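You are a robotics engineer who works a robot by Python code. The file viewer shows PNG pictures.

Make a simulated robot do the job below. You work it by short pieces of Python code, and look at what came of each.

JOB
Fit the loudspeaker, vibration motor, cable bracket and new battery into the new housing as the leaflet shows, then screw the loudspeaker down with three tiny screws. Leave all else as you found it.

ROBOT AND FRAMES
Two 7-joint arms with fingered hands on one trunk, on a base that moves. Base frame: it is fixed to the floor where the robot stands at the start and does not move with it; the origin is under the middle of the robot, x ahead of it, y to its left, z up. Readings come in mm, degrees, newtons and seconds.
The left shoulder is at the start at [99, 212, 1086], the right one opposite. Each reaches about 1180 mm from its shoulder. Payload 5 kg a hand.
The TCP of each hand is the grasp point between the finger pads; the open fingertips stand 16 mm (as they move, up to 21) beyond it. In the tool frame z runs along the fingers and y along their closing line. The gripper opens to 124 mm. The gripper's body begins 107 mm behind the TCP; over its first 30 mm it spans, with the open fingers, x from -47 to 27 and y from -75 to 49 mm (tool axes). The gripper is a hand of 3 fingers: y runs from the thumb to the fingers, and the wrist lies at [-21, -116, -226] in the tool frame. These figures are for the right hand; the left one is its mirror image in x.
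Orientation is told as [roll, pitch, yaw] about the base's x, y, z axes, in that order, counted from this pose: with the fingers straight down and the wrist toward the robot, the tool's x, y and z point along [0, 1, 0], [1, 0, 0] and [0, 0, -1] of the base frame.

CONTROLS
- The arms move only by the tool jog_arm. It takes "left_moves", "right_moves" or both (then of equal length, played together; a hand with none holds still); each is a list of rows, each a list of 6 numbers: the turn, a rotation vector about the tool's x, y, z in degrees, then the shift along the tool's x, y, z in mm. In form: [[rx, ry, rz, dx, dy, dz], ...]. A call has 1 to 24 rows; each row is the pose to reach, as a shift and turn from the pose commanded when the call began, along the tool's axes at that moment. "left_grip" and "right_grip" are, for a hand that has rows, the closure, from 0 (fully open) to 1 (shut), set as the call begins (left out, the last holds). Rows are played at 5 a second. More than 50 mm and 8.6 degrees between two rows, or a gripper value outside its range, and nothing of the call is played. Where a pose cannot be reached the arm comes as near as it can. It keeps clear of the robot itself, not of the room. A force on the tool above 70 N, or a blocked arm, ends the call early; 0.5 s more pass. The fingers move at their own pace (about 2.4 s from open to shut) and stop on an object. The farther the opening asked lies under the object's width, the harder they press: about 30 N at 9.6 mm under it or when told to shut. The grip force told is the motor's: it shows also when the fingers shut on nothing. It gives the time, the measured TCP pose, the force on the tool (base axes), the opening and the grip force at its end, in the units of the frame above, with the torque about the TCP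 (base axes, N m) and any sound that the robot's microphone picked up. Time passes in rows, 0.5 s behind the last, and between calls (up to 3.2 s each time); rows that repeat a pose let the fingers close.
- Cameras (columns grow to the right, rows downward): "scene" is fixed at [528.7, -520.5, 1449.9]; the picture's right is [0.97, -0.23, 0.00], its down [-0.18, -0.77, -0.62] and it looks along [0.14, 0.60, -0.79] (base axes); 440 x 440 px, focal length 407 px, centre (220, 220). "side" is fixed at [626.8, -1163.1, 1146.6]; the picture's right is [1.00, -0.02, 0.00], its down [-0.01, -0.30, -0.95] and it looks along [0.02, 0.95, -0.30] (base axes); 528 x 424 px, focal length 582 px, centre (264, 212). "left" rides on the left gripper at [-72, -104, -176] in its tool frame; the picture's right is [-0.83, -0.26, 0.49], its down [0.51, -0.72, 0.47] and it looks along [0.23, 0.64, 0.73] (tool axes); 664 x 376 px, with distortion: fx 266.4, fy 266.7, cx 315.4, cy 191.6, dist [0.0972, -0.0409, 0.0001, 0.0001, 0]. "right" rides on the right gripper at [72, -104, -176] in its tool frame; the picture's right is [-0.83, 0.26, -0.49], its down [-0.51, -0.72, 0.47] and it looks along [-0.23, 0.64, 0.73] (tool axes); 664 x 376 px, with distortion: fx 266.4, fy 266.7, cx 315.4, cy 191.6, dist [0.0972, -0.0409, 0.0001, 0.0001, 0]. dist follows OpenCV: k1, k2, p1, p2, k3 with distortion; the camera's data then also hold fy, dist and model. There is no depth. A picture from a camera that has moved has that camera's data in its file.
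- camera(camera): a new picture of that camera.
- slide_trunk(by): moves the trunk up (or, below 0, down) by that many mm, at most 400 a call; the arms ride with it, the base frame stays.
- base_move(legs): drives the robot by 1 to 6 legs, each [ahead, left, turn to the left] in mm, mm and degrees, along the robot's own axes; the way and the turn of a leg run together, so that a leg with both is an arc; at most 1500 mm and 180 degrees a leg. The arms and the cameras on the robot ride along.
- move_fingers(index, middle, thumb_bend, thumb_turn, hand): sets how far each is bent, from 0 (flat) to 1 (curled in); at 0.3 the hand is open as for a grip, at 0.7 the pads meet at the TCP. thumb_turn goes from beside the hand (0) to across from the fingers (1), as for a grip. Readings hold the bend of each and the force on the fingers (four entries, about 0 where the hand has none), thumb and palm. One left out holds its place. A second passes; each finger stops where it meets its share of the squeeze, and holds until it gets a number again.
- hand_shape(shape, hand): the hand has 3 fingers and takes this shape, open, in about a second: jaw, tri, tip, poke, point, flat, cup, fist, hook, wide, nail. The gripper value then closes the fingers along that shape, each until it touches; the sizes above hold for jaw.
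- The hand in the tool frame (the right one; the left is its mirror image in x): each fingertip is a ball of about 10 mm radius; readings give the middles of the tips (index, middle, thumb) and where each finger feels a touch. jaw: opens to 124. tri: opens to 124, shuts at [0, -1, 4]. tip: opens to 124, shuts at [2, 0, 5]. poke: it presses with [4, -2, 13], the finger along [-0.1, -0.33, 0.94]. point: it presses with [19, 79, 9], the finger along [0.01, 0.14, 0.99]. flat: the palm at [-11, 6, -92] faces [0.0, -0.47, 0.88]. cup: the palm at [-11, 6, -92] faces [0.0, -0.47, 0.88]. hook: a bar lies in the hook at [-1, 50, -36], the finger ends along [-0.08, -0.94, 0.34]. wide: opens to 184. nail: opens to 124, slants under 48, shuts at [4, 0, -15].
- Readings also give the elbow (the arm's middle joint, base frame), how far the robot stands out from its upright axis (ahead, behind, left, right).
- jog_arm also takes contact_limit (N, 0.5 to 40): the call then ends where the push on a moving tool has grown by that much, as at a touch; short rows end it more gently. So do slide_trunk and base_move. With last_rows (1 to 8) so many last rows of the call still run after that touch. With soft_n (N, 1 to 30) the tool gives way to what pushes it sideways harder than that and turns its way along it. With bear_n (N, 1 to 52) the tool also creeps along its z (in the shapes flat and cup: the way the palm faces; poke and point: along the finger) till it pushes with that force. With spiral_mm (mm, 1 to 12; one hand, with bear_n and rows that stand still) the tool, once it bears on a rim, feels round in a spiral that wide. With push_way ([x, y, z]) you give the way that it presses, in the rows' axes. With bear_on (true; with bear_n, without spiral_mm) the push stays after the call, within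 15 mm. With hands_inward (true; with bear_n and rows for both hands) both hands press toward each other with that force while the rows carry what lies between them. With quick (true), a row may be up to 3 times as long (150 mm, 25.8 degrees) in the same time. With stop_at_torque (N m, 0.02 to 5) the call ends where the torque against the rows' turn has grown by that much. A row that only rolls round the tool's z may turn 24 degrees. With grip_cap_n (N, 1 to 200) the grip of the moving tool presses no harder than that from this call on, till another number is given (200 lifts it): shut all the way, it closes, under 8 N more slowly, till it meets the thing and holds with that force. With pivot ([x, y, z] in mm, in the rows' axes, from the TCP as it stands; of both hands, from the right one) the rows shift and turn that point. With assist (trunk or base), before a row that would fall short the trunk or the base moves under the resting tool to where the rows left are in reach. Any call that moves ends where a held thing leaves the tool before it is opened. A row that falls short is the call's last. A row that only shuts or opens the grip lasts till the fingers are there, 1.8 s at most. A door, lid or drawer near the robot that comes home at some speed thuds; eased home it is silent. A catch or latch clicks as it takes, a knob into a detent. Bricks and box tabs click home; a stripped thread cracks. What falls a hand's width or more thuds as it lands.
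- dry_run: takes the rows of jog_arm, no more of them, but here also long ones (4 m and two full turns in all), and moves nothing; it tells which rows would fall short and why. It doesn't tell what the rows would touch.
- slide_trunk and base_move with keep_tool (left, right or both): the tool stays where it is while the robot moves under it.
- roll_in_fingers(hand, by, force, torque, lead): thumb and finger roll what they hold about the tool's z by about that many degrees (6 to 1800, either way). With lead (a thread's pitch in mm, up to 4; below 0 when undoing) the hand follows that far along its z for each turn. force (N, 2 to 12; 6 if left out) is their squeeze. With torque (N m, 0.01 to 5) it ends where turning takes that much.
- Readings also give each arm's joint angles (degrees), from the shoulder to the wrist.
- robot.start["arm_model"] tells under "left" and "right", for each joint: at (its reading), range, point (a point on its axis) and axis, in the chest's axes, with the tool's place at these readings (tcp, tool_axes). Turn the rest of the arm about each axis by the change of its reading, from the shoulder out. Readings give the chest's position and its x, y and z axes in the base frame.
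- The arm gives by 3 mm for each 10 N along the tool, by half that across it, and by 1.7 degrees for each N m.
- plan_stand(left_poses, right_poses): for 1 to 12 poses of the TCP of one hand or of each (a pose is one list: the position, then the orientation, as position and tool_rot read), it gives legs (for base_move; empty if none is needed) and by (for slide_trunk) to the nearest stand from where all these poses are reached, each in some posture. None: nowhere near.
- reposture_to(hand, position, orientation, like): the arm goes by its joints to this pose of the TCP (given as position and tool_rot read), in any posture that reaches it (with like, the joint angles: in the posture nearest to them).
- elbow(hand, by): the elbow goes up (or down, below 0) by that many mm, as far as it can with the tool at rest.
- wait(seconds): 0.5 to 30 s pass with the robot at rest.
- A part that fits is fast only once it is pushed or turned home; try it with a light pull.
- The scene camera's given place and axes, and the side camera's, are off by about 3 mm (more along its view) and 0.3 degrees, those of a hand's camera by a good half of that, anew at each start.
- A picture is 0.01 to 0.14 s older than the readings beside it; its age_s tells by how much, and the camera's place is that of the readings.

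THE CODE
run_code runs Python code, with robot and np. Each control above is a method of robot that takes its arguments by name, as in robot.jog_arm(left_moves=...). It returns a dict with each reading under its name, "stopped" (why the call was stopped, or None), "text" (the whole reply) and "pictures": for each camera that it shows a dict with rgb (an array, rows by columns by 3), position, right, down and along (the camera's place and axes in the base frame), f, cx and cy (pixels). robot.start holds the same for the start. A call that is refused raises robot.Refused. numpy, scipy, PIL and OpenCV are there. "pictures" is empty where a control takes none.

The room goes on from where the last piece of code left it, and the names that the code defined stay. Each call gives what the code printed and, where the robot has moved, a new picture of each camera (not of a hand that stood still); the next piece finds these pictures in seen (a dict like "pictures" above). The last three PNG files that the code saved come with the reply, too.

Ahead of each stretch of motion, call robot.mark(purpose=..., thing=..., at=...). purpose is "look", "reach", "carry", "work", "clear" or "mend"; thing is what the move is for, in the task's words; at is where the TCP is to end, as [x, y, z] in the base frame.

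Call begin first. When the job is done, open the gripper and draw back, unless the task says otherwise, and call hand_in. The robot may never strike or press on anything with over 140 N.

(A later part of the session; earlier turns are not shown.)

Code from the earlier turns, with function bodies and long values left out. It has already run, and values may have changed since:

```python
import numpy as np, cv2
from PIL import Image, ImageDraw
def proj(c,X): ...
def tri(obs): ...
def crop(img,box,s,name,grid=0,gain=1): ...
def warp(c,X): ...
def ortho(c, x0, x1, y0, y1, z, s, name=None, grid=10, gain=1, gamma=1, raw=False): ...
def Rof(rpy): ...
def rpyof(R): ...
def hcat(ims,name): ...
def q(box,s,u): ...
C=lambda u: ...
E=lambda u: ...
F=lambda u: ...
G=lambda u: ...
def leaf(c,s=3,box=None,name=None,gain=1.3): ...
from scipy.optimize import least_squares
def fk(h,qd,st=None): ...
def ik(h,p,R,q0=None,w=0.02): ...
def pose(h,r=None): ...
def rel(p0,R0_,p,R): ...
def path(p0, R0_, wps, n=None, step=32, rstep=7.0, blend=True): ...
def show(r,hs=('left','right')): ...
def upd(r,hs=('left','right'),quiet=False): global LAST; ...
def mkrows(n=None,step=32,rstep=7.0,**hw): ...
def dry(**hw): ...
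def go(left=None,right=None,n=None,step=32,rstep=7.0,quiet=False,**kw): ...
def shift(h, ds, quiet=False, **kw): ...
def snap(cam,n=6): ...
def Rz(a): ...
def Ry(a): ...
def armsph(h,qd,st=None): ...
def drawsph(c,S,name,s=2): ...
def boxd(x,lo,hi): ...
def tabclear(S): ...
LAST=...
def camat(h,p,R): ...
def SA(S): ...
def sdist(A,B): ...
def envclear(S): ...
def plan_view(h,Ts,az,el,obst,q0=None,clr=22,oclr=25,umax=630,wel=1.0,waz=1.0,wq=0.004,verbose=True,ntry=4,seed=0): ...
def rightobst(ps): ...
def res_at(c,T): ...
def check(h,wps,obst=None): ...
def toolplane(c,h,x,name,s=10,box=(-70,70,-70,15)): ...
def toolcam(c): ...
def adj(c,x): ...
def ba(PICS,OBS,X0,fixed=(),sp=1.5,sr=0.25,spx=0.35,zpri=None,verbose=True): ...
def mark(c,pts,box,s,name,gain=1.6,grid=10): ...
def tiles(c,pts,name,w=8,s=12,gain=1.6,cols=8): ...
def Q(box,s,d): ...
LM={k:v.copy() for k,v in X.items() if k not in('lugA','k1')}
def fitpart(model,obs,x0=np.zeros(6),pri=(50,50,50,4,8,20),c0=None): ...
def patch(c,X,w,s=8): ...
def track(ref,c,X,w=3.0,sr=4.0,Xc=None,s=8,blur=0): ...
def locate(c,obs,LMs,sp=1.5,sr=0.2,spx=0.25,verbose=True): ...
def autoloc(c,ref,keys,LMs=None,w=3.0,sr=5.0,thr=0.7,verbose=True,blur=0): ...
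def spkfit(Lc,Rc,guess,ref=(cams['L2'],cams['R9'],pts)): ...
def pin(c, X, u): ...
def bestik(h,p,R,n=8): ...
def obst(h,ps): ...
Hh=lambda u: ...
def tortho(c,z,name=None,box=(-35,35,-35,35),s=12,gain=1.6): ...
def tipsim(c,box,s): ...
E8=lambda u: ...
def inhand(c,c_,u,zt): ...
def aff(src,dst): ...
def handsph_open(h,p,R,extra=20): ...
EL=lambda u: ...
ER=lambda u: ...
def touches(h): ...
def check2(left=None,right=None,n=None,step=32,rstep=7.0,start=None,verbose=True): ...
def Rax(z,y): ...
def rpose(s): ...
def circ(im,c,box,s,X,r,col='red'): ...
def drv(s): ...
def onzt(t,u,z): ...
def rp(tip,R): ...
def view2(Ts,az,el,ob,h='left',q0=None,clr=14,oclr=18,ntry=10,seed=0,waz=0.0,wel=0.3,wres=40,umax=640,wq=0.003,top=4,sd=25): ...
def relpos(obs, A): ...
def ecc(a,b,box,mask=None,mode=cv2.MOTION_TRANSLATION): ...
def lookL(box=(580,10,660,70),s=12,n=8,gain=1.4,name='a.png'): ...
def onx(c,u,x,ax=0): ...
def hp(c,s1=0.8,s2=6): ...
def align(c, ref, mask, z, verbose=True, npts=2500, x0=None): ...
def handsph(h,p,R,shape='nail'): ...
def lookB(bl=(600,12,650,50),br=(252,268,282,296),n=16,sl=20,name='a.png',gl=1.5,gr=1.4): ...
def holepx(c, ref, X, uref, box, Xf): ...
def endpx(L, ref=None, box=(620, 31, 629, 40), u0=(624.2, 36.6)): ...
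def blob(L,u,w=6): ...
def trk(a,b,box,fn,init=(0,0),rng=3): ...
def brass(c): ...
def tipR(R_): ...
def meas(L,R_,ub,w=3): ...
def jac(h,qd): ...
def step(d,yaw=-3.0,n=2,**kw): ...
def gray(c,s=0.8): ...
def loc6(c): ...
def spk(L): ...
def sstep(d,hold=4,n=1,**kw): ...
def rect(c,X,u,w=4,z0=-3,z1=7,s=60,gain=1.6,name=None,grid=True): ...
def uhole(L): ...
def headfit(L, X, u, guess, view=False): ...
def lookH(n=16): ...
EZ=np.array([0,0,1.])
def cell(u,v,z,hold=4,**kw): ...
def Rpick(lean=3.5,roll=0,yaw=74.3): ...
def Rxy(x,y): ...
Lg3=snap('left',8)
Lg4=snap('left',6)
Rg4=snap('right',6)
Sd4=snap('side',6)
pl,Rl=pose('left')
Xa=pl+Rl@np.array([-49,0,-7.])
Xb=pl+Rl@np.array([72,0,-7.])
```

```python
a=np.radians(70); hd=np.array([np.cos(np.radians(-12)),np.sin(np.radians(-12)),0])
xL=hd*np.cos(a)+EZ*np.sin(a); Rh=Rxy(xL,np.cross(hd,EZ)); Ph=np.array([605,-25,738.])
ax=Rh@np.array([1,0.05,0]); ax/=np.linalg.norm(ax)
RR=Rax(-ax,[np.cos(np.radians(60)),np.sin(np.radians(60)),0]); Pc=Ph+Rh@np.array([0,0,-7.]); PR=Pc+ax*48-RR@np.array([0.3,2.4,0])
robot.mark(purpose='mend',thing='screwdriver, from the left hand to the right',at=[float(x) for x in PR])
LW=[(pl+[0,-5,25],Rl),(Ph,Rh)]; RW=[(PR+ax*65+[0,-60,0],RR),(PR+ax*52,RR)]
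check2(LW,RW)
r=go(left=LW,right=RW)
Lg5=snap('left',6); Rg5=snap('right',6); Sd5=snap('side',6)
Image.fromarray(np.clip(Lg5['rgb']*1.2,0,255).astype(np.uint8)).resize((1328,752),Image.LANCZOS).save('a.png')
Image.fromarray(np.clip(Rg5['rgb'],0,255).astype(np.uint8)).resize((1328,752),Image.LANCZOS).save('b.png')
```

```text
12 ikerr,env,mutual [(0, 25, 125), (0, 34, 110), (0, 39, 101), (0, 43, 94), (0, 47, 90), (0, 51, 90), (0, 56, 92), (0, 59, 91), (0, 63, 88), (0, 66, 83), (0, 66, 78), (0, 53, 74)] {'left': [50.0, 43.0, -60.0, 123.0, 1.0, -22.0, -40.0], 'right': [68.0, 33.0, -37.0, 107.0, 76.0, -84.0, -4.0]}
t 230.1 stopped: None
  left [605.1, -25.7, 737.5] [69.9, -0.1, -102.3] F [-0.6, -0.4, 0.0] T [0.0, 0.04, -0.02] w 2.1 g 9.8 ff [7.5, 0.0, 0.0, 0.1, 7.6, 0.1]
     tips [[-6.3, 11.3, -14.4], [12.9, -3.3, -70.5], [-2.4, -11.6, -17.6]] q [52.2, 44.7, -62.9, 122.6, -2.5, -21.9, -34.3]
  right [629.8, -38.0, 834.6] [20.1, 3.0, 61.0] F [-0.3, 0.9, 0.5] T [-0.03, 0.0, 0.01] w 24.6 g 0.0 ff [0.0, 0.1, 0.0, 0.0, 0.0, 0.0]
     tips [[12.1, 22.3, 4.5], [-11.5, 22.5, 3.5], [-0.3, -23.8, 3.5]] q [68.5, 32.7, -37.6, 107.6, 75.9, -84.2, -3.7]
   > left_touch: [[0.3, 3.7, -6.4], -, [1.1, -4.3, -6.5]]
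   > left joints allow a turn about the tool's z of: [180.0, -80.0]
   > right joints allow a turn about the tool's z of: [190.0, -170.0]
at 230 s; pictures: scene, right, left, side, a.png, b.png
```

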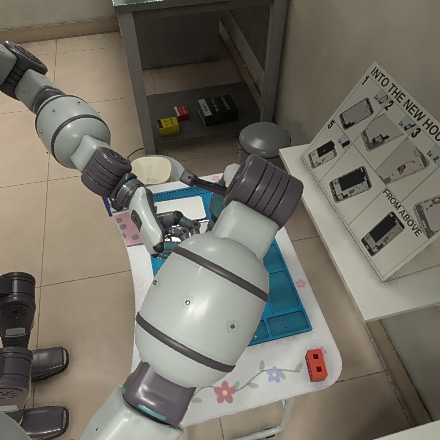

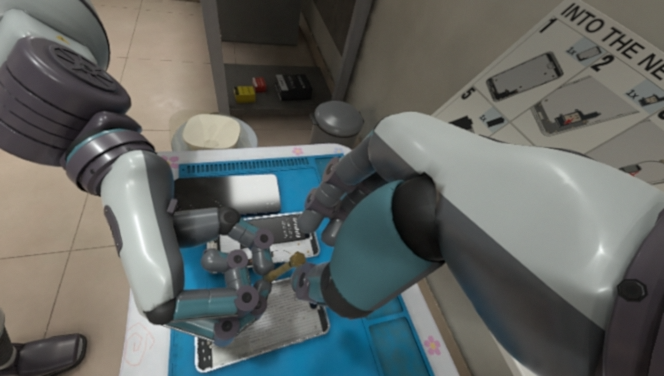

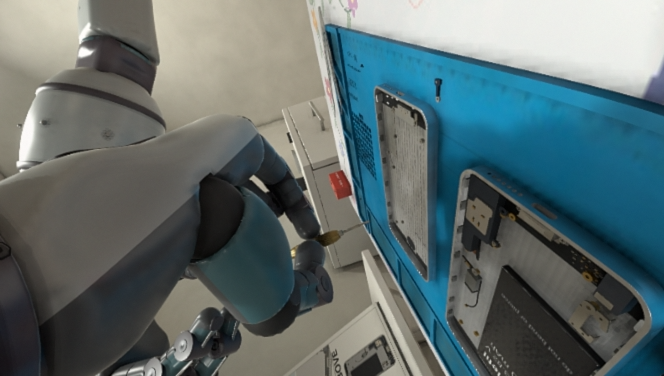

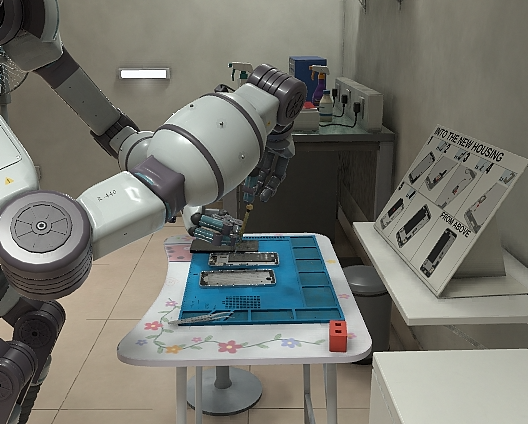

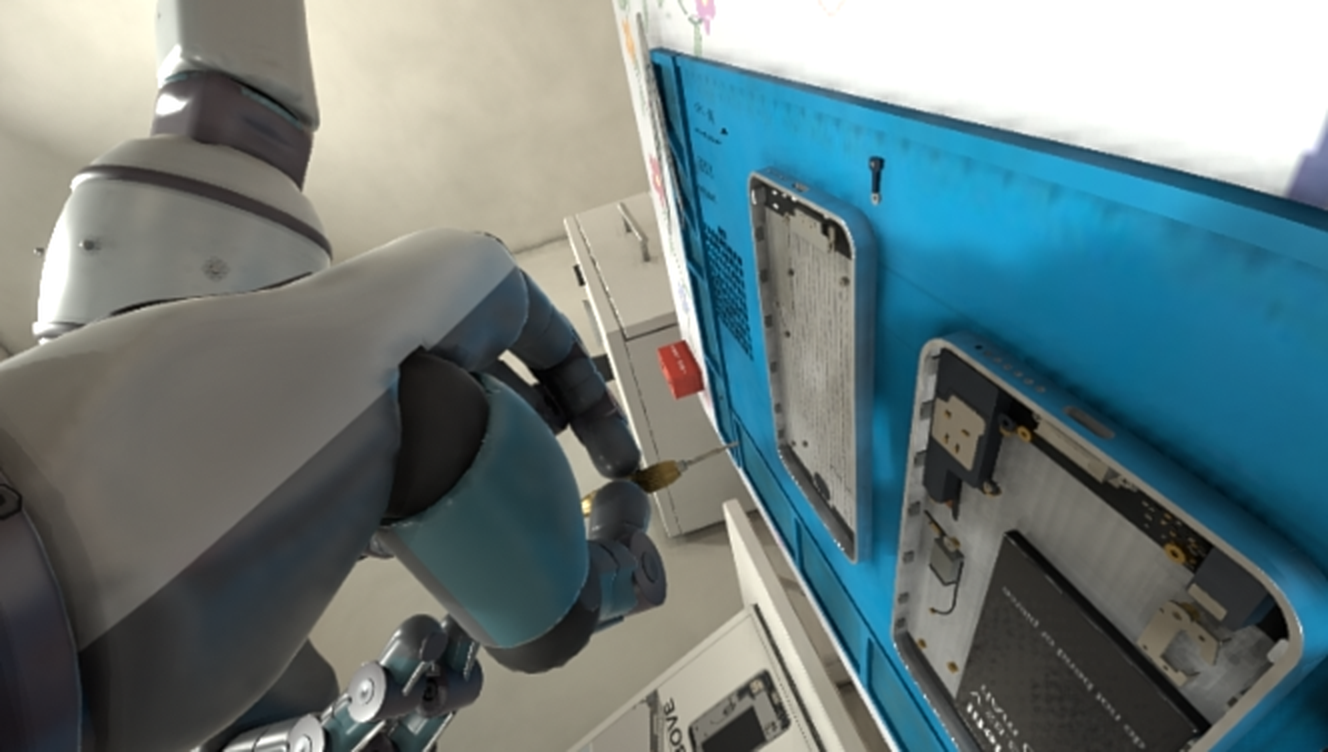

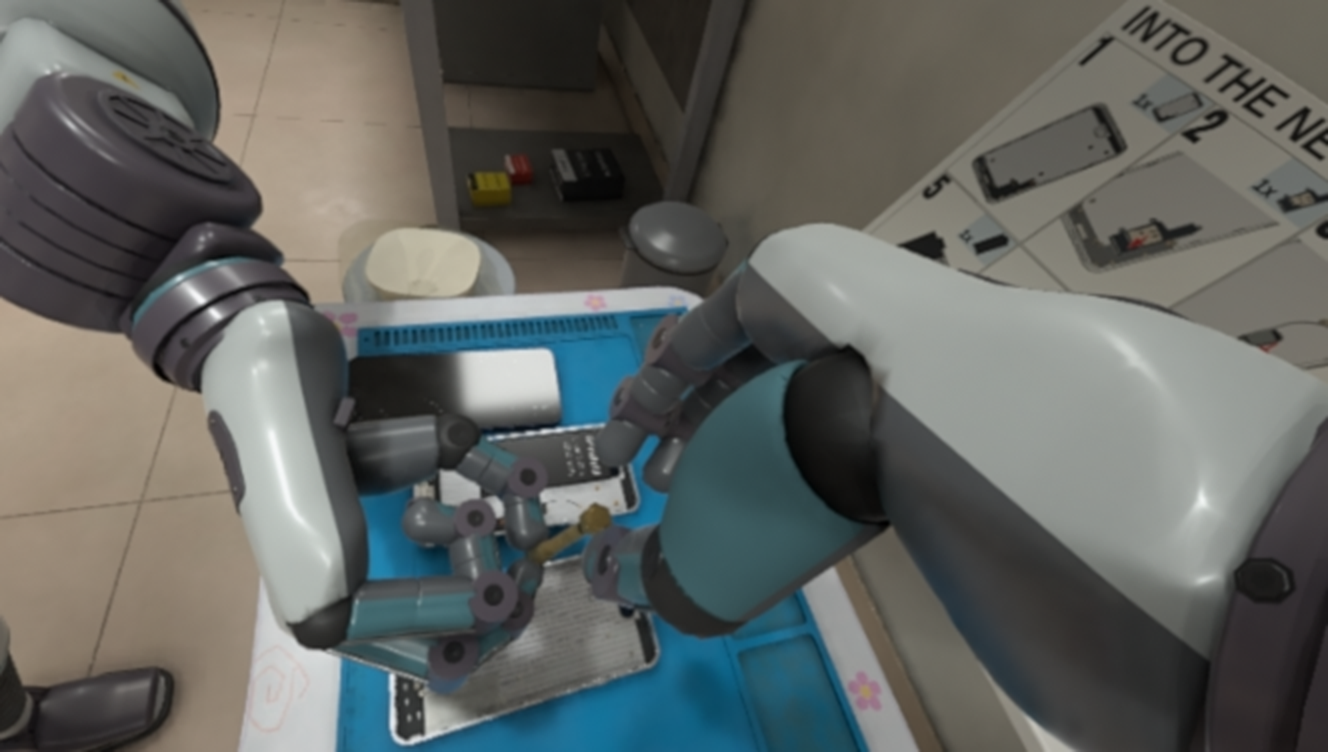

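```python
pl,Rl=pose('left'); pr,Rr=pose('right')
Pc=pl+Rl@np.array([0,0,-6.5]); ax=Rl@np.array([1,0.05,0])
pts={'tip':Pc-49*ax,'p':Pc,'g':Pc+43*ax,'cap':Pc+71*ax}
mark(Rg5,pts,(255,235,325,305),12,'a.png',gain=1.4,grid=5)
mark(Sd5,pts,(220,190,280,260),12,'b.png',gain=1.5,grid=5)
mark(Lg5,pts,(280,205,380,270),10,'c.png',gain=1.4,grid=5)
print({k:(proj(Rg5,v).round(1),proj(Sd5,v).round(1),proj(Lg5,v).round(1)) for k,v in pts.items()})
```

```text
{'tip': (array([255.4, 285.9]), array([233. , 254.9]), array([368.1, 215.4])), 'p': (array([270.8, 275.6]), array([240.3, 235.2]), array([311.5, 243.7])), 'g': (array([287.8, 264.3]), array([246.8, 217.4]), array([267. , 266.2])), 'cap': (array([301.1, 255.4]), array([251.2, 205.5]), array([240. , 280.1]))}
at 230 s; pictures: a.png, b.png, c.png
```

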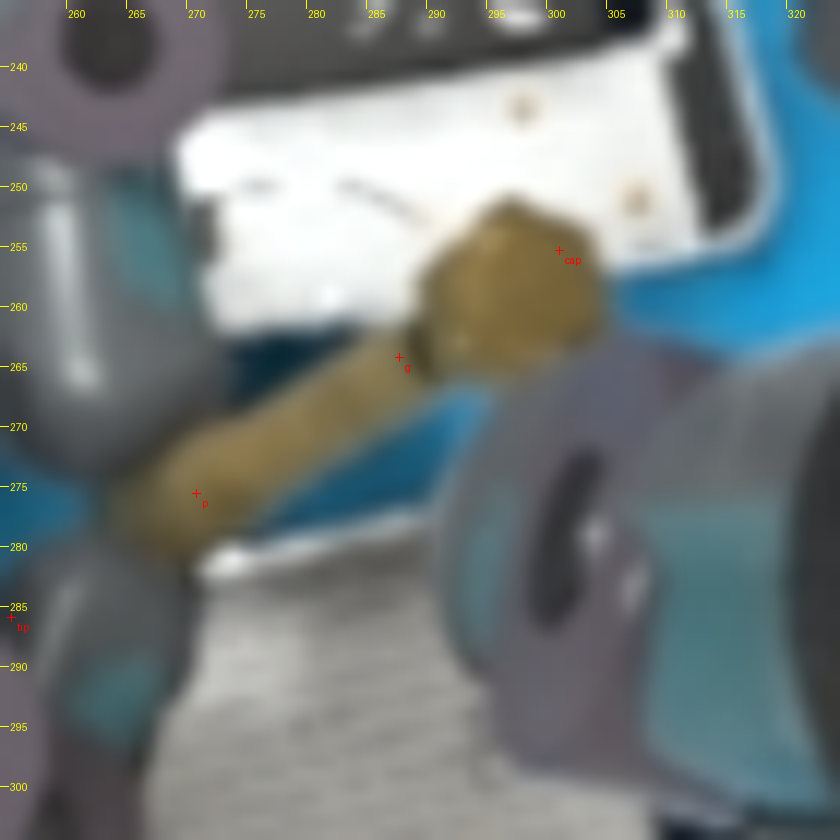

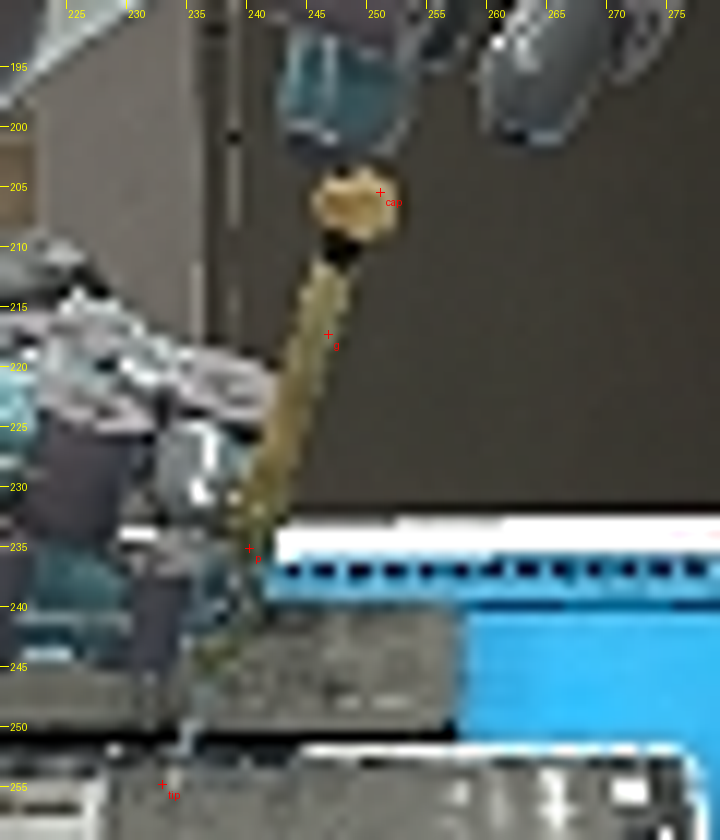

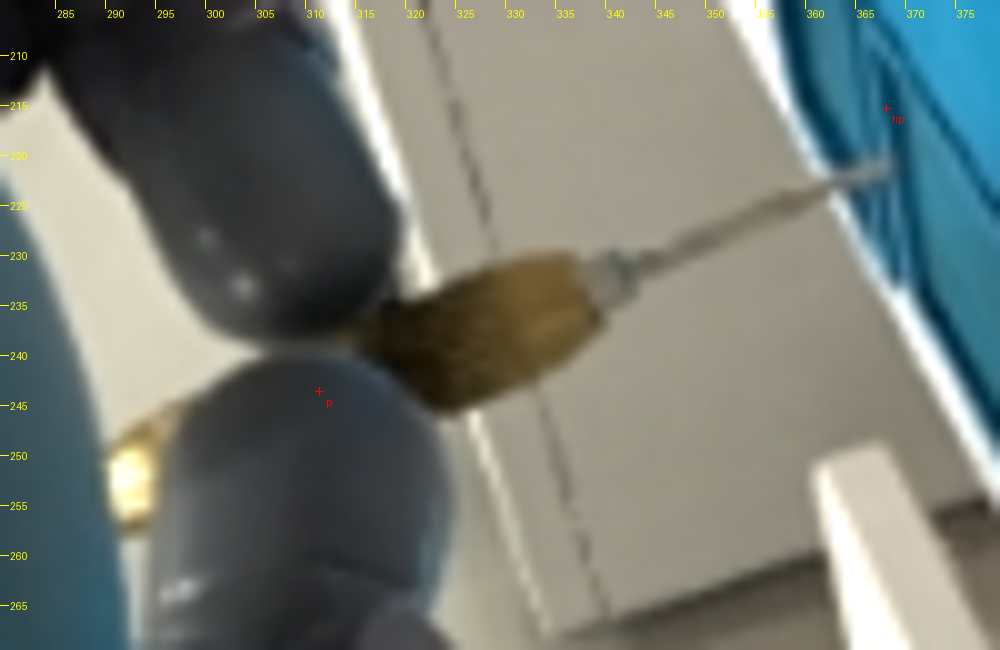

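```python
def fitf(x):
    p0=pl+Rl@np.array([0,x[0],x[1]]); a=Rl@np.array([1,x[2],x[3]]); a/=np.linalg.norm(a); s0=x[4]
    X=lambda s:p0+(s-s0)*a
    def dl(c,u,o=(0,0)):
        A_,B_=proj(c,X(30))+o,proj(c,X(100))+o; t=(B_-A_)/np.linalg.norm(B_-A_); return t[0]*(u[1]-A_[1])-t[1]*(u[0]-A_[0])
    oR=x[5:7]; oS=x[7:9]
    return np.r_[(proj(Lg5,X(0))-(368.5,221.2))/0.8,dl(Lg5,(338.5,233.2))/0.6,dl(Lg5,(292,252.3))/0.8,(proj(Rg5,X(121))+oR-(297.2,258.7))/0.6,dl(Rg5,(278,271.3),oR)/0.4,
        (proj(Sd5,X(121))+oS-(249.1,206.3))/0.4,(proj(Sd5,X(0))+oS-(234,255))/0.6,(oR-(-1.2,2))/0.8,oS/1.0,(x[0]+0.3)/0.7,(x[1]+6.5)/0.7]
s=least_squares(fitf,[0,-6.5,0.05,0,49,-1,2,0,0]); x=s.x; print(x.round(3),s.fun.round(1))
p0=pl+Rl@np.array([0,x[0],x[1]]); ax=Rl@np.array([1,x[2],x[3]]); ax/=np.linalg.norm(ax)
G=p0+(93-x[4])*ax; CAP=p0+(121-x[4])*ax
print('in right tool: grip',Rr.T@(G-pr),'cap',Rr.T@(CAP-pr),'axis',Rr.T@ax)
RR=Rax(-ax,[np.cos(np.radians(60)),np.sin(np.radians(60)),0]); PR=G-RR@np.array([0.3,2.4,4.3]); print(PR,rpyof(RR))
```

```text
[-0.61 -6.61  0.1  -0.05 47.55 -1.22  1.55 -0.46  1.41] [ 0.2 -0.3 -0.   0.3  0.1  0.6  0.2  0.1 -1.1  0.1  0.8 -0.  -0.6 -0.5  1.4 -0.4 -0.2]
in right tool: grip [ 0.4  -0.16 55.28] cap [ 1.23 -1.83 27.34] axis [ 0.03 -0.06 -1.  ]
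[611.67 -34.03 786.88] [18.36 -0.25 59.92]
at 230 s; pictures: none, as the robot has not moved
```

```python
r=go(right=[(PR+ax*25,RR),(PR,RR)],n=4)
r=shift('right',[[0,0,0]]*5,right_grip=1.0,grip_cap_n=7)
print(LAST['left_touch'] if 'left_touch' in LAST else None,LAST['left_finger forces'],LAST['left_wrist_force'])
Rg6=snap('right',4); hcat([crop(Rg6['rgb'],(240,200,360,320),7,None,10,1.4)],'a.png')
```

```text
t 231.4 stopped: None
  right [610.7, -34.2, 787.0] [18.4, 0.2, 59.9] F [0.0, 1.0, -0.2] T [0.0, 0.01, 0.01] w 24.6 g 0.1 ff [0.0, 0.0, 0.0, 0.0, 0.0, 0.1]
     tips [[12.1, 22.3, 4.5], [-11.5, 22.5, 3.5], [-0.3, -23.8, 3.5]] q [62.2, 34.0, -37.6, 110.1, 72.0, -77.8, -6.2]
   > left_touch: [[0.5, 4.1, -6.7], -, [0.8, -4.1, -7.2]]
   > right joints allow a turn about the tool's z of: [160.0, -170.0]
t 233.4 stopped: None
  right [610.5, -34.5, 786.7] [18.3, 0.3, 59.9] F [0.0, -1.6, -0.3] T [-0.03, 0.02, 0.01] w 0.0 g 7.3 ff [1.3, 1.7, 0.0, 0.0, 3.8, 0.0]
     tips [[12.2, 5.3, 3.8], [-11.8, 6.9, 3.1], [0.0, -3.2, 2.8]] q [62.2, 34.1, -37.7, 110.1, 72.0, -77.9, -6.2]
   > left_mean force: [0.13, 0.1, -0.07]
   > left_touch: [[-1.5, 3.7, -7.0], -, [1.5, -5.3, -6.1]]
   > right_mean force: [-0.09, -0.29, 0.31]
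   > right_touch: [[4.7, 16.3, -17.0], [-4.1, 10.5, 1.2], [0.9, 4.6, 3.8]]
   > right joints allow a turn about the tool's z of: [160.0, -170.0]
[[-1.5, 3.7, -7.0], None, [1.5, -5.3, -6.1]] [7.3, 0.1, 0.0, 0.0, 8.6, 0.0] [0.5, 1.6, 0.3]
at 233 s; pictures: scene, right, side, a.png
```

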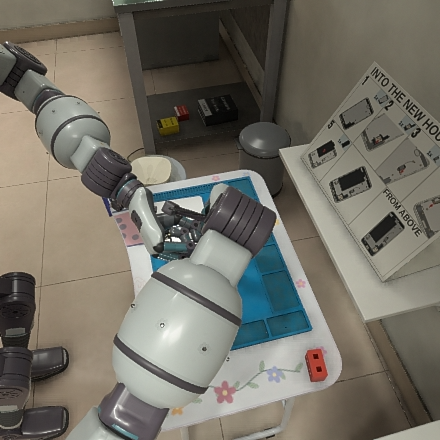

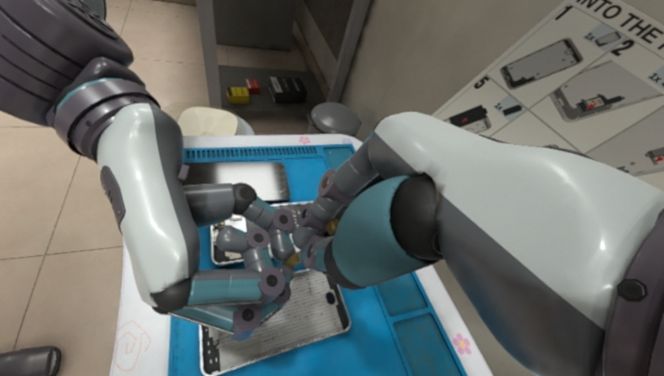

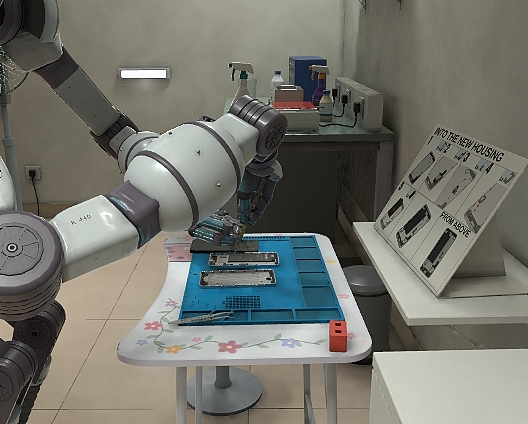

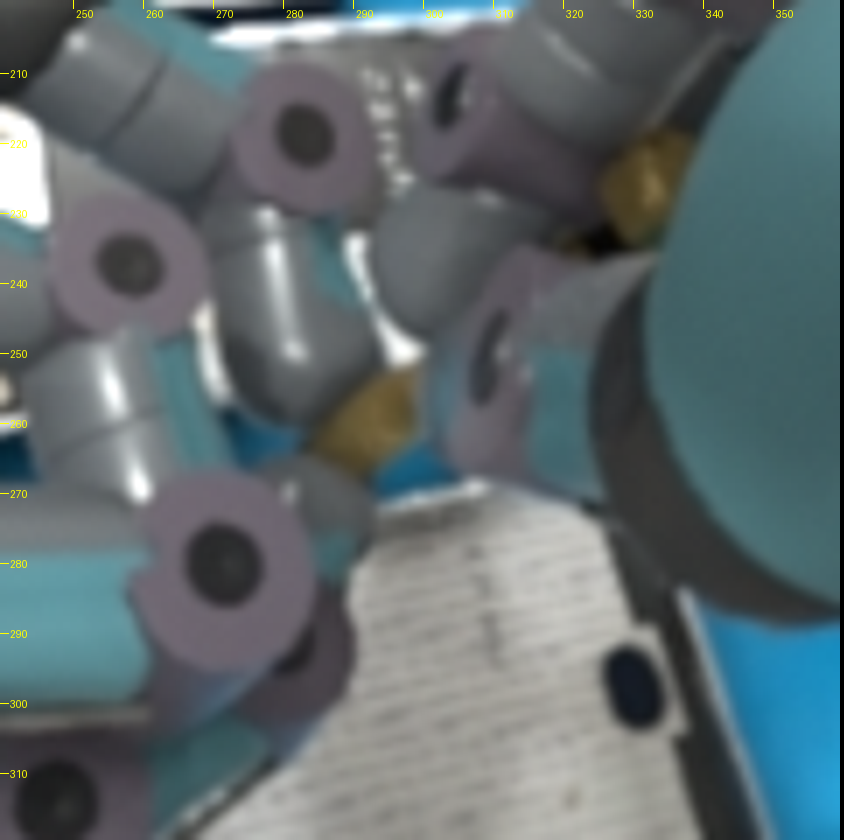

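```python
pr,Rr=pose('right')
r=shift('right',[[0,0,0],Rr@np.array([-3,0,0]),Rr@np.array([-7,0,0])],right_grip=0.75)
r=robot.hand_shape(shape='tip',hand='right'); upd(r,('right',))
r=shift('right',[[0,0,0]]*1,right_grip=0.8)
print(LAST['right_bend'])
r=robot.move_fingers(middle=0.58,hand='right'); upd(r,('right','left')); print(r['right_bend'],r['right_shape'])
```

```text
t 235.0 stopped: None
  right [616.4, -38.0, 786.0] [18.4, 0.2, 59.9] F [-0.2, 0.2, -0.7] T [0.01, 0.0, 0.02] w 31.7 g 0.1 ff [0.0, 0.0, 0.0, 0.0, 0.0, 0.1]
     tips [[13.8, 25.4, 5.2], [-12.8, 24.0, 4.0], [0.1, -24.9, 3.0]] q [62.5, 34.0, -37.5, 109.1, 72.4, -77.8, -7.0]
   > left_touch: [[-0.9, 3.7, -6.9], -, [0.7, -3.7, -6.9]]
   > right joints allow a turn about the tool's z of: [160.0, -170.0]
t 235.9 stopped: None
  right [616.4, -38.2, 786.0] [18.4, 0.2, 59.9] F [0.2, -0.7, 0.5] T [0.0, 0.02, 0.0] w 114.1 g 0.0 ff [0.1, 0.1, 0.1, 0.1, 0.0, 0.0]
     tips [[1.7, 71.0, 4.3], [-13.1, -5.0, -52.4], [0.7, -72.9, 2.3]] q [62.5, 34.0, -37.5, 109.1, 72.4, -77.8, -7.0]
   > left_touch: [[-1.4, 4.5, -6.9], -, [0.1, -3.5, -6.5]]
t 238.5 stopped: None
  right [616.4, -38.1, 785.9] [18.4, 0.2, 59.9] F [-0.2, -0.3, 0.6] T [0.0, 0.01, -0.01] w 23.5 g 0.1 ff [0.0, 0.0, 0.0, 0.0, 0.0, 0.0]
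     tips [[2.7, 18.4, 5.2], [-12.3, -5.4, -59.4], [0.4, -21.2, 2.5]] q [62.5, 34.0, -37.5, 109.1, 72.4, -77.8, -7.0]
   > left_mean force: [-0.1, 0.13, -0.43]
   > left_touch: [[-0.1, 4.5, -7.1], -, [1.0, -4.4, -6.5]]
   > right_mean force: [-0.1, -0.02, 0.09]
   > right joints allow a turn about the tool's z of: [160.0, -170.0]
[0.64, 0.94, 0.62, 1.0]
t 239.8 stopped: None
  right [616.4, -38.1, 785.9] [18.4, 0.2, 59.9] F [-0.3, -0.1, 0.1] T [-0.03, 0.03, 0.0] w 30.8 g 0.0 ff [0.0, 0.1, 0.0, 0.0, 0.0, 0.1]
     tips [[1.2, 21.5, 5.4], [-13.0, -1.9, -46.9], [-0.3, -23.0, 3.1]] q [62.5, 34.0, -37.5, 109.1, 72.4, -77.8, -7.0]
  left [607.2, -25.7, 738.1] [69.9, -0.1, -102.2] F [0.0, 0.7, -0.3] T [0.03, 0.0, -0.01] w 2.2 g 9.9 ff [8.1, 0.0, 0.0, 0.1, 8.0, 0.0]
     tips [[-6.3, 11.3, -14.4], [12.9, -3.3, -70.5], [-2.9, -11.8, -17.6]] q [52.1, 44.6, -62.8, 122.6, -2.6, -21.9, -34.3]
   > left_mean force: [-0.09, -0.04, -0.31]
   > left_touch: [[-3.1, 4.1, -8.0], -, [-2.4, -4.2, -6.9]]
   > right_mean force: [-0.18, 0.14, 0.08]
[0.61, 0.88, 0.61, 1.0] fingers
at 240 s; pictures: scene, right, side
```

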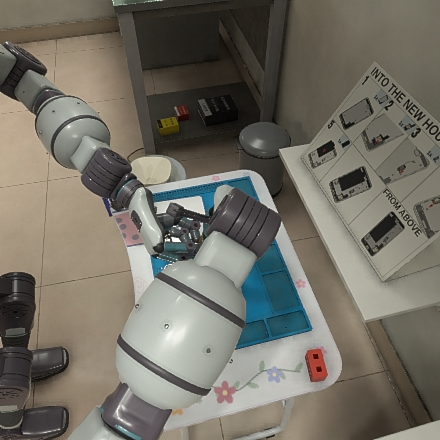

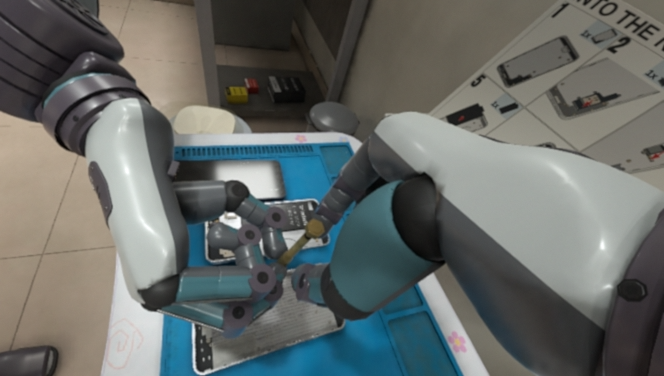

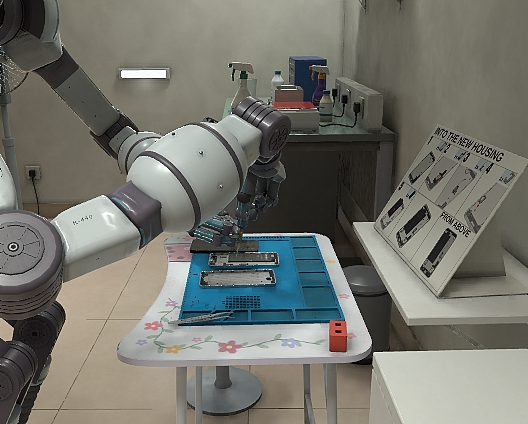

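```python
print(r['text'])
Lg7=snap('left',4); Rg7=snap('right',4); Sd7=snap('side',4)
pl,Rl=pose('left'); pr,Rr=pose('right')
Pc=pl+Rl@np.array([0,0,-6.5]); ax=Rl@np.array([1,0.1,-0.05])
pts={'tip':Pc-47.5*ax,'p':Pc,'g':Pc+45*ax,'cap':Pc+73*ax}
mark(Rg7,pts,(250,190,350,290),9,'a.png',gain=1.4,grid=10)
mark(Sd7,pts,(215,180,295,260),10,'b.png',gain=1.5,grid=5)
mark(Lg7,pts,(200,205,380,350),6,'c.png',gain=1.4,grid=10)
```

```text
t: 239.8
left_position: [607.2, -25.7, 738.1]
left_tool_rot: [69.9, -0.1, -102.2]
left_wrist_force: [0.0, 0.7, -0.3]
left_mean force: [-0.09, -0.04, -0.31]
left_ft_torque: [0.03, 0.0, -0.01]
left_width: 2.2
left_grasp_force: 9.9
left_shape: nail
left_bend: [0.74, 1.0, 0.52, 1.0]
left_finger forces: [8.1, 0.0, 0.0, 0.1, 8.0, 0.0]
left_fingertips: [[-6.3, 11.3, -14.4], [12.9, -3.3, -70.5], [-2.9, -11.8, -17.6]]
left_touch: [[-3.1, 4.1, -8.0], -, [-2.4, -4.2, -6.9]]
left_joint angles: [52.1, 44.6, -62.8, 122.6, -2.6, -21.9, -34.3]
left_elbow: [226.0, 527.4, 858.6]
right_position: [616.4, -38.1, 785.9]
right_tool_rot: [18.4, 0.2, 59.9]
right_wrist_force: [-0.3, -0.1, 0.1]
right_mean force: [-0.18, 0.14, 0.08]
right_ft_torque: [-0.03, 0.03, 0.0]
right_width: 30.8
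right_grasp_force: 0.0
right_shape: fingers
right_bend: [0.61, 0.88, 0.61, 1.0]
right_finger forces: [0.0, 0.1, 0.0, 0.0, 0.0, 0.1]
right_fingertips: [[1.2, 21.5, 5.4], [-13.0, -1.9, -46.9], [-0.3, -23.0, 3.1]]
right_joint angles: [62.5, 34.0, -37.5, 109.1, 72.4, -77.8, -7.0]
right_elbow: [320.7, -462.2, 859.3]
trunk travel left (down, up): [-385.0, 178.0]
robot x, y, heading: [3.0, -4.3, -0.1]
stands out: [699.0, 275.0, 614.0, 555.0]
chest position: [63.2, 1.3, 1201.7]
chest axes: [[0.8608, 0.0, -0.5089], [0.0, 1.0, 0.0], [0.5089, 0.0, 0.8608]]
at 240 s; pictures: a.png, b.png, c.png
```

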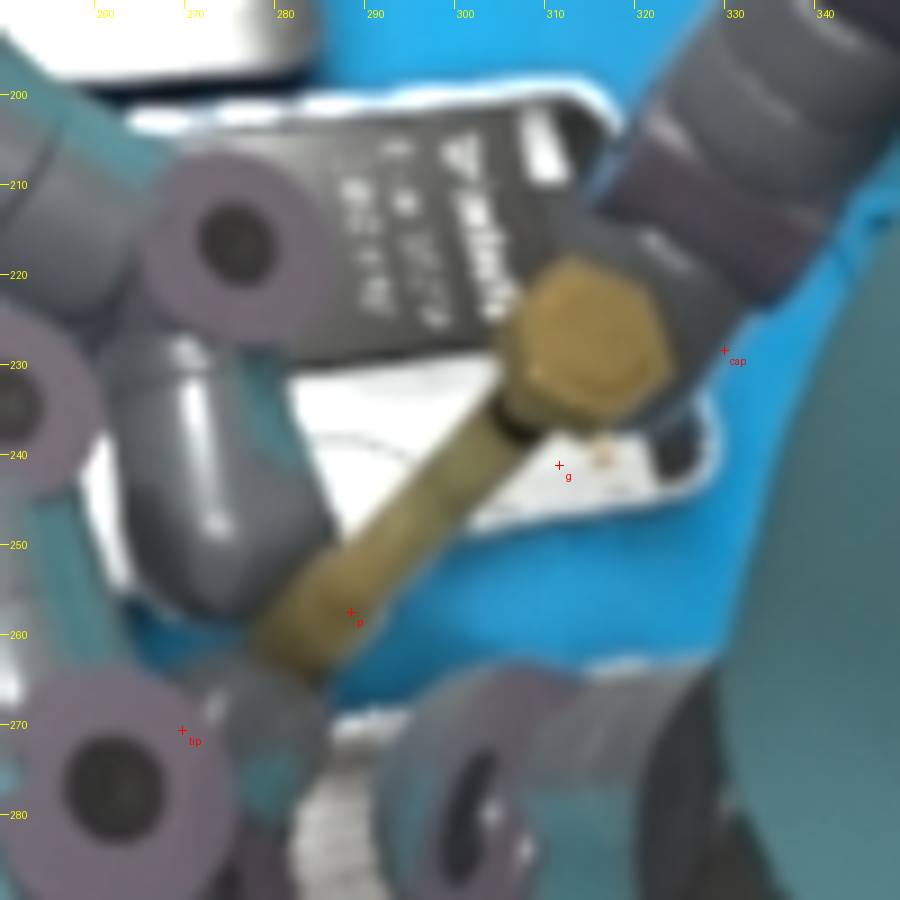

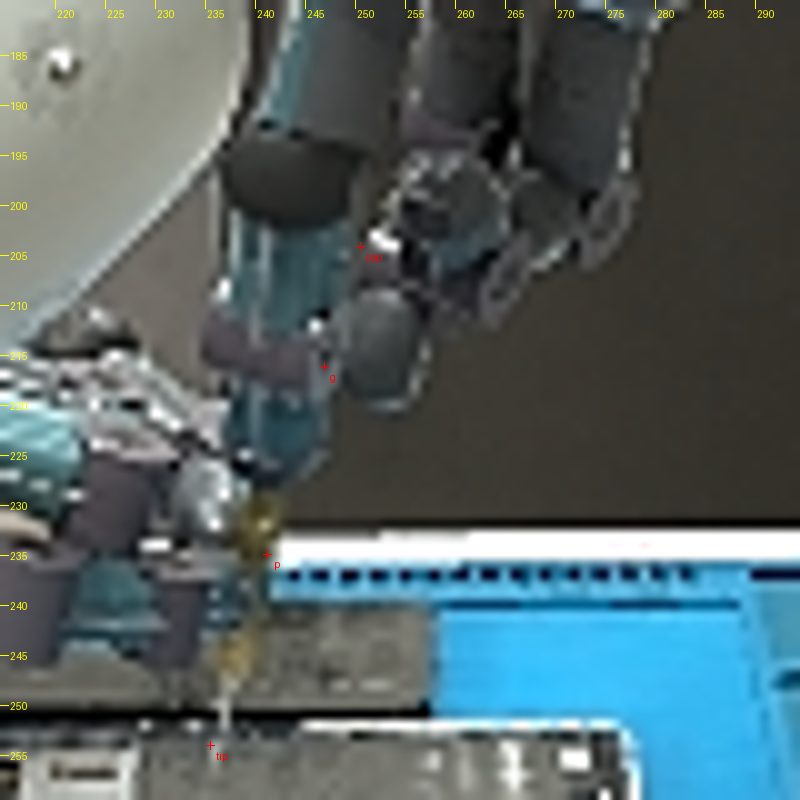

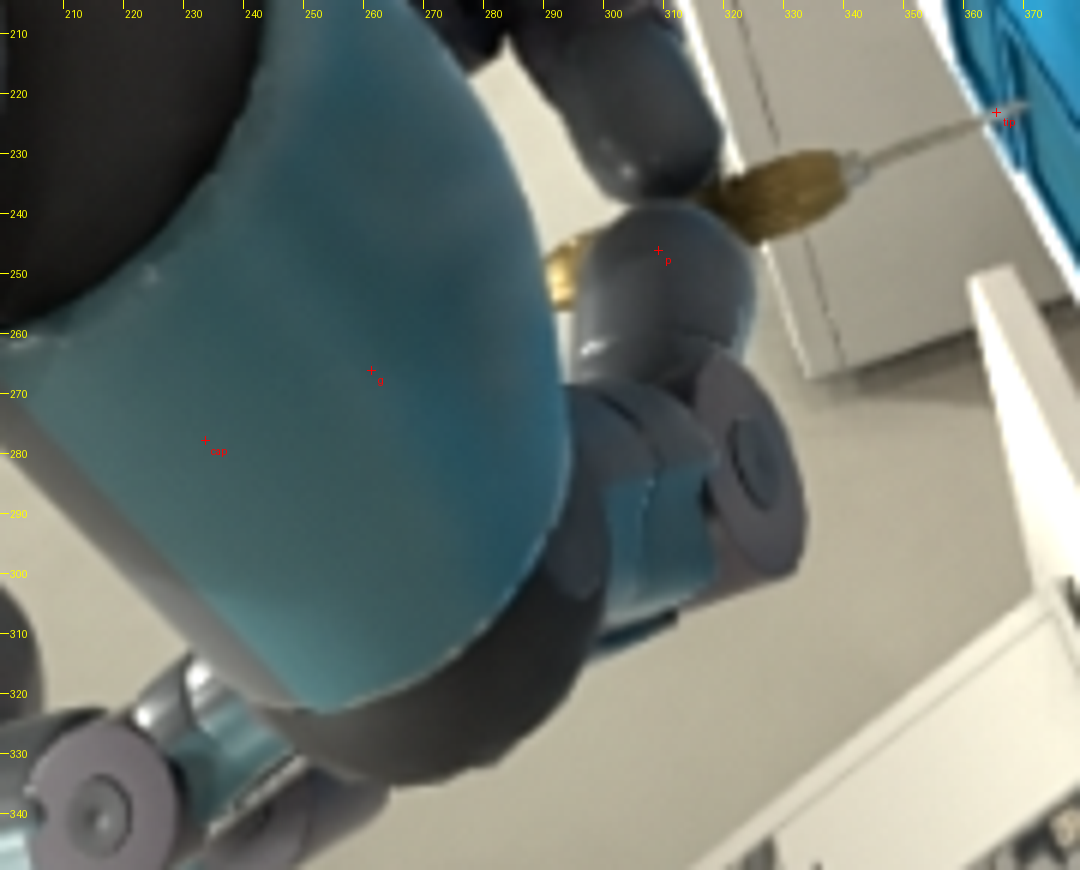

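```python
def fitdrv(Lc,Rc,Sc,oL,oRr,oS_,x0=[0,-6.5,0.1,-0.05,48]):
    pl,Rl=pose('left')
    def f(x):
        p0=pl+Rl@np.array([0,x[0],x[1]]); a=Rl@np.array([1,x[2],x[3]]); a/=np.linalg.norm(a); X=lambda s:p0+(s-x[4])*a
        def ob(c,O,o):
            out=[]
            for s_,u,w in O:
                if s_ is None:
                    A_,B_=proj(c,X(30))+o,proj(c,X(100))+o; t=(B_-A_)/np.linalg.norm(B_-A_); out.append((t[0]*(u[1]-A_[1])-t[1]*(u[0]-A_[0]))/w)
                else: out+=list((proj(c,X(s_))+o-u)/w)
            return out
        return np.r_[ob(Lc,oL,x[9:11]),ob(Rc,oRr,x[5:7]),ob(Sc,oS_,x[7:9]),(x[5:7]-(-1.2,1.6))/0.8,(x[7:9]-(-0.46,1.41))/0.4,(x[0]+0.3)/0.7,(x[1]+6.6)/0.7,x[9:11]/1.5]
    s=least_squares(f,list(x0)+[-1,2,0,1,0,0]); x=s.x; print(x.round(3),s.fun.round(1))
    p0=pl+Rl@np.array([0,x[0],x[1]]); a=Rl@np.array([1,x[2],x[3]]); a/=np.linalg.norm(a)
    return p0-x[4]*a,a
T_,ax=fitdrv(Lg7,Rg7,Sd7,[(0,(370.5,222.0),.8),(None,(340,233),.6),(None,(292,250.3),.8)],[(121,(313.8,227.8),.6),(None,(297,246),.4)],[(None,(237,250),.4),(None,(240,232),.4)])
pr,Rr=pose('right')
print(T_,ax,'in right tool: s93',Rr.T@(T_+93*ax-pr),'cap',Rr.T@(T_+121*ax-pr))
print(pose('left')[1].T@ax)
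```

```text
[ 0.04 -7.93  0.08 -0.17 51.59 -1.6   1.48 -1.03  1.32 -0.71 -0.9 ] [ 0.2  0.1 -0.   0.3  0.1 -0.2 -0.3 -0.8 -0.6 -0.5 -0.2 -1.4 -0.2  0.5 -1.9 -0.5 -0.6]
[591.74 -18.29 690.23] [ 0.16 -0.11  0.98] in right tool: s93 [11.14  3.02  8.39] cap [ 14.66   2.39 -19.38]
[ 0.98  0.08 -0.17]
at 240 s; pictures: none, as the robot has not moved
```

```python
r=robot.move_fingers(middle=0.58,hand='right'); upd(r,('right','left')); print(r['right_bend'],r['right_shape'])
Rg8=snap('right',4); hcat([crop(Rg8['rgb'],(250,170,380,300),7,None,10,1.4)],'a.png')
```

```text
t 241.2 stopped: None
  right [616.4, -38.1, 785.9] [18.4, 0.2, 59.9] F [1.0, 0.2, 0.4] T [0.02, -0.01, -0.01] w 30.8 g 0.2 ff [0.1, 0.0, 0.1, 0.0, 0.1, 0.0]
     tips [[1.2, 21.5, 5.4], [-14.1, 4.7, -34.3], [-0.3, -23.0, 3.1]] q [62.5, 34.0, -37.5, 109.1, 72.4, -77.8, -7.0]
  left [607.2, -25.7, 738.2] [69.9, -0.1, -102.2] F [-0.1, -0.7, -0.8] T [0.0, -0.01, -0.03] w 2.2 g 9.7 ff [8.0, 0.0, 0.0, 0.0, 8.0, 0.1]
     tips [[-6.3, 11.3, -14.4], [12.9, -3.3, -70.5], [-2.9, -11.8, -17.6]] q [52.1, 44.6, -62.8, 122.6, -2.6, -21.9, -34.3]
   > left_mean force: [0.11, -0.11, -0.31]
   > left_touch: [[-3.4, 4.3, -8.1], -, [-2.0, -4.0, -6.5]]
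   > right_mean force: [0.16, 0.25, 0.11]
[0.61, 0.82, 0.61, 1.0] fingers
at 241 s; pictures: scene, side, a.png
```

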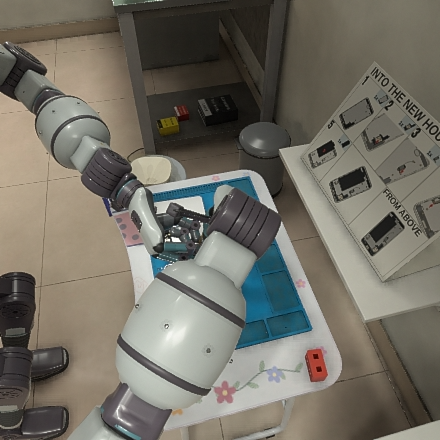

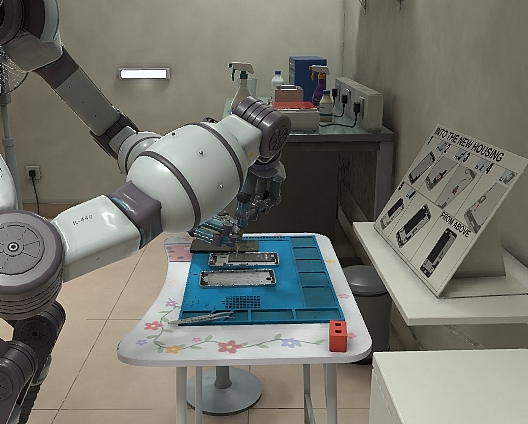

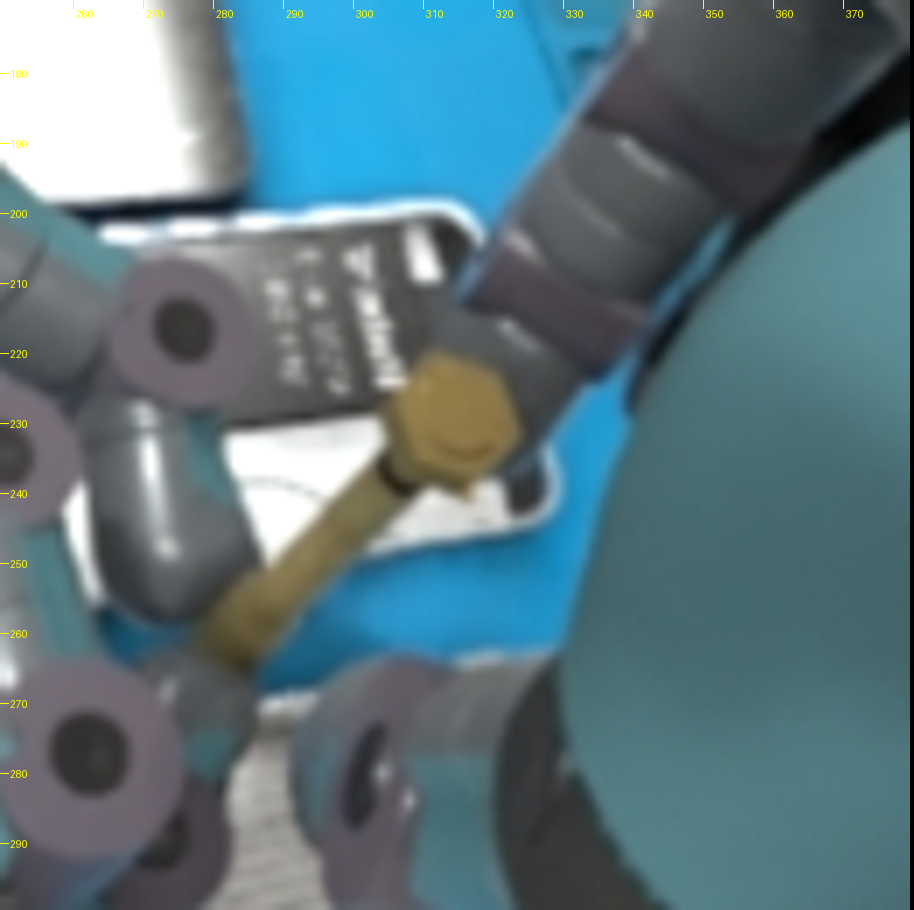

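```python
pr,Rr=pose('right')
r=shift('right',[Rr@np.array([0,0,0.])],grip_cap_n=30,quiet=True)
r=robot.move_fingers(middle=0.64,hand='right'); upd(r,('right','left')); print(r['right_bend'],r['right_shape'])
Rg8=snap('right',4); hcat([crop(Rg8['rgb'],(250,170,380,300),7,None,10,1.4)],'a.png')
```

```text
t 243.3 stopped: None
  right [616.4, -38.1, 785.9] [18.4, 0.2, 59.9] F [0.2, -0.1, 0.3] T [-0.02, 0.0, 0.0] w 30.9 g 0.0 ff [0.0, 0.0, 0.0, 0.0, 0.0, 0.0]
     tips [[1.8, 23.2, 4.6], [-16.5, 12.2, -2.9], [-0.3, -23.0, 3.1]] q [62.5, 34.0, -37.5, 109.1, 72.4, -77.8, -7.0]
  left [607.2, -25.7, 738.1] [69.9, -0.1, -102.2] F [-0.3, -0.1, -0.3] T [0.0, -0.01, 0.01] w 2.4 g 10.1 ff [7.8, 0.0, 0.0, 0.0, 7.5, 0.1]
     tips [[-6.3, 11.3, -14.4], [12.9, -3.3, -70.5], [-2.9, -11.8, -17.6]] q [52.1, 44.6, -62.8, 122.6, -2.6, -21.9, -34.3]
   > left_mean force: [0.0, -0.21, -0.16]
   > left_touch: [[-3.3, 3.3, -8.3], -, [-2.2, -4.3, -6.5]]
   > right_mean force: [-0.01, 0.23, -0.08]
[0.61, 0.71, 0.62, 1.0] fingers
at 243 s; pictures: scene, side, a.png
```

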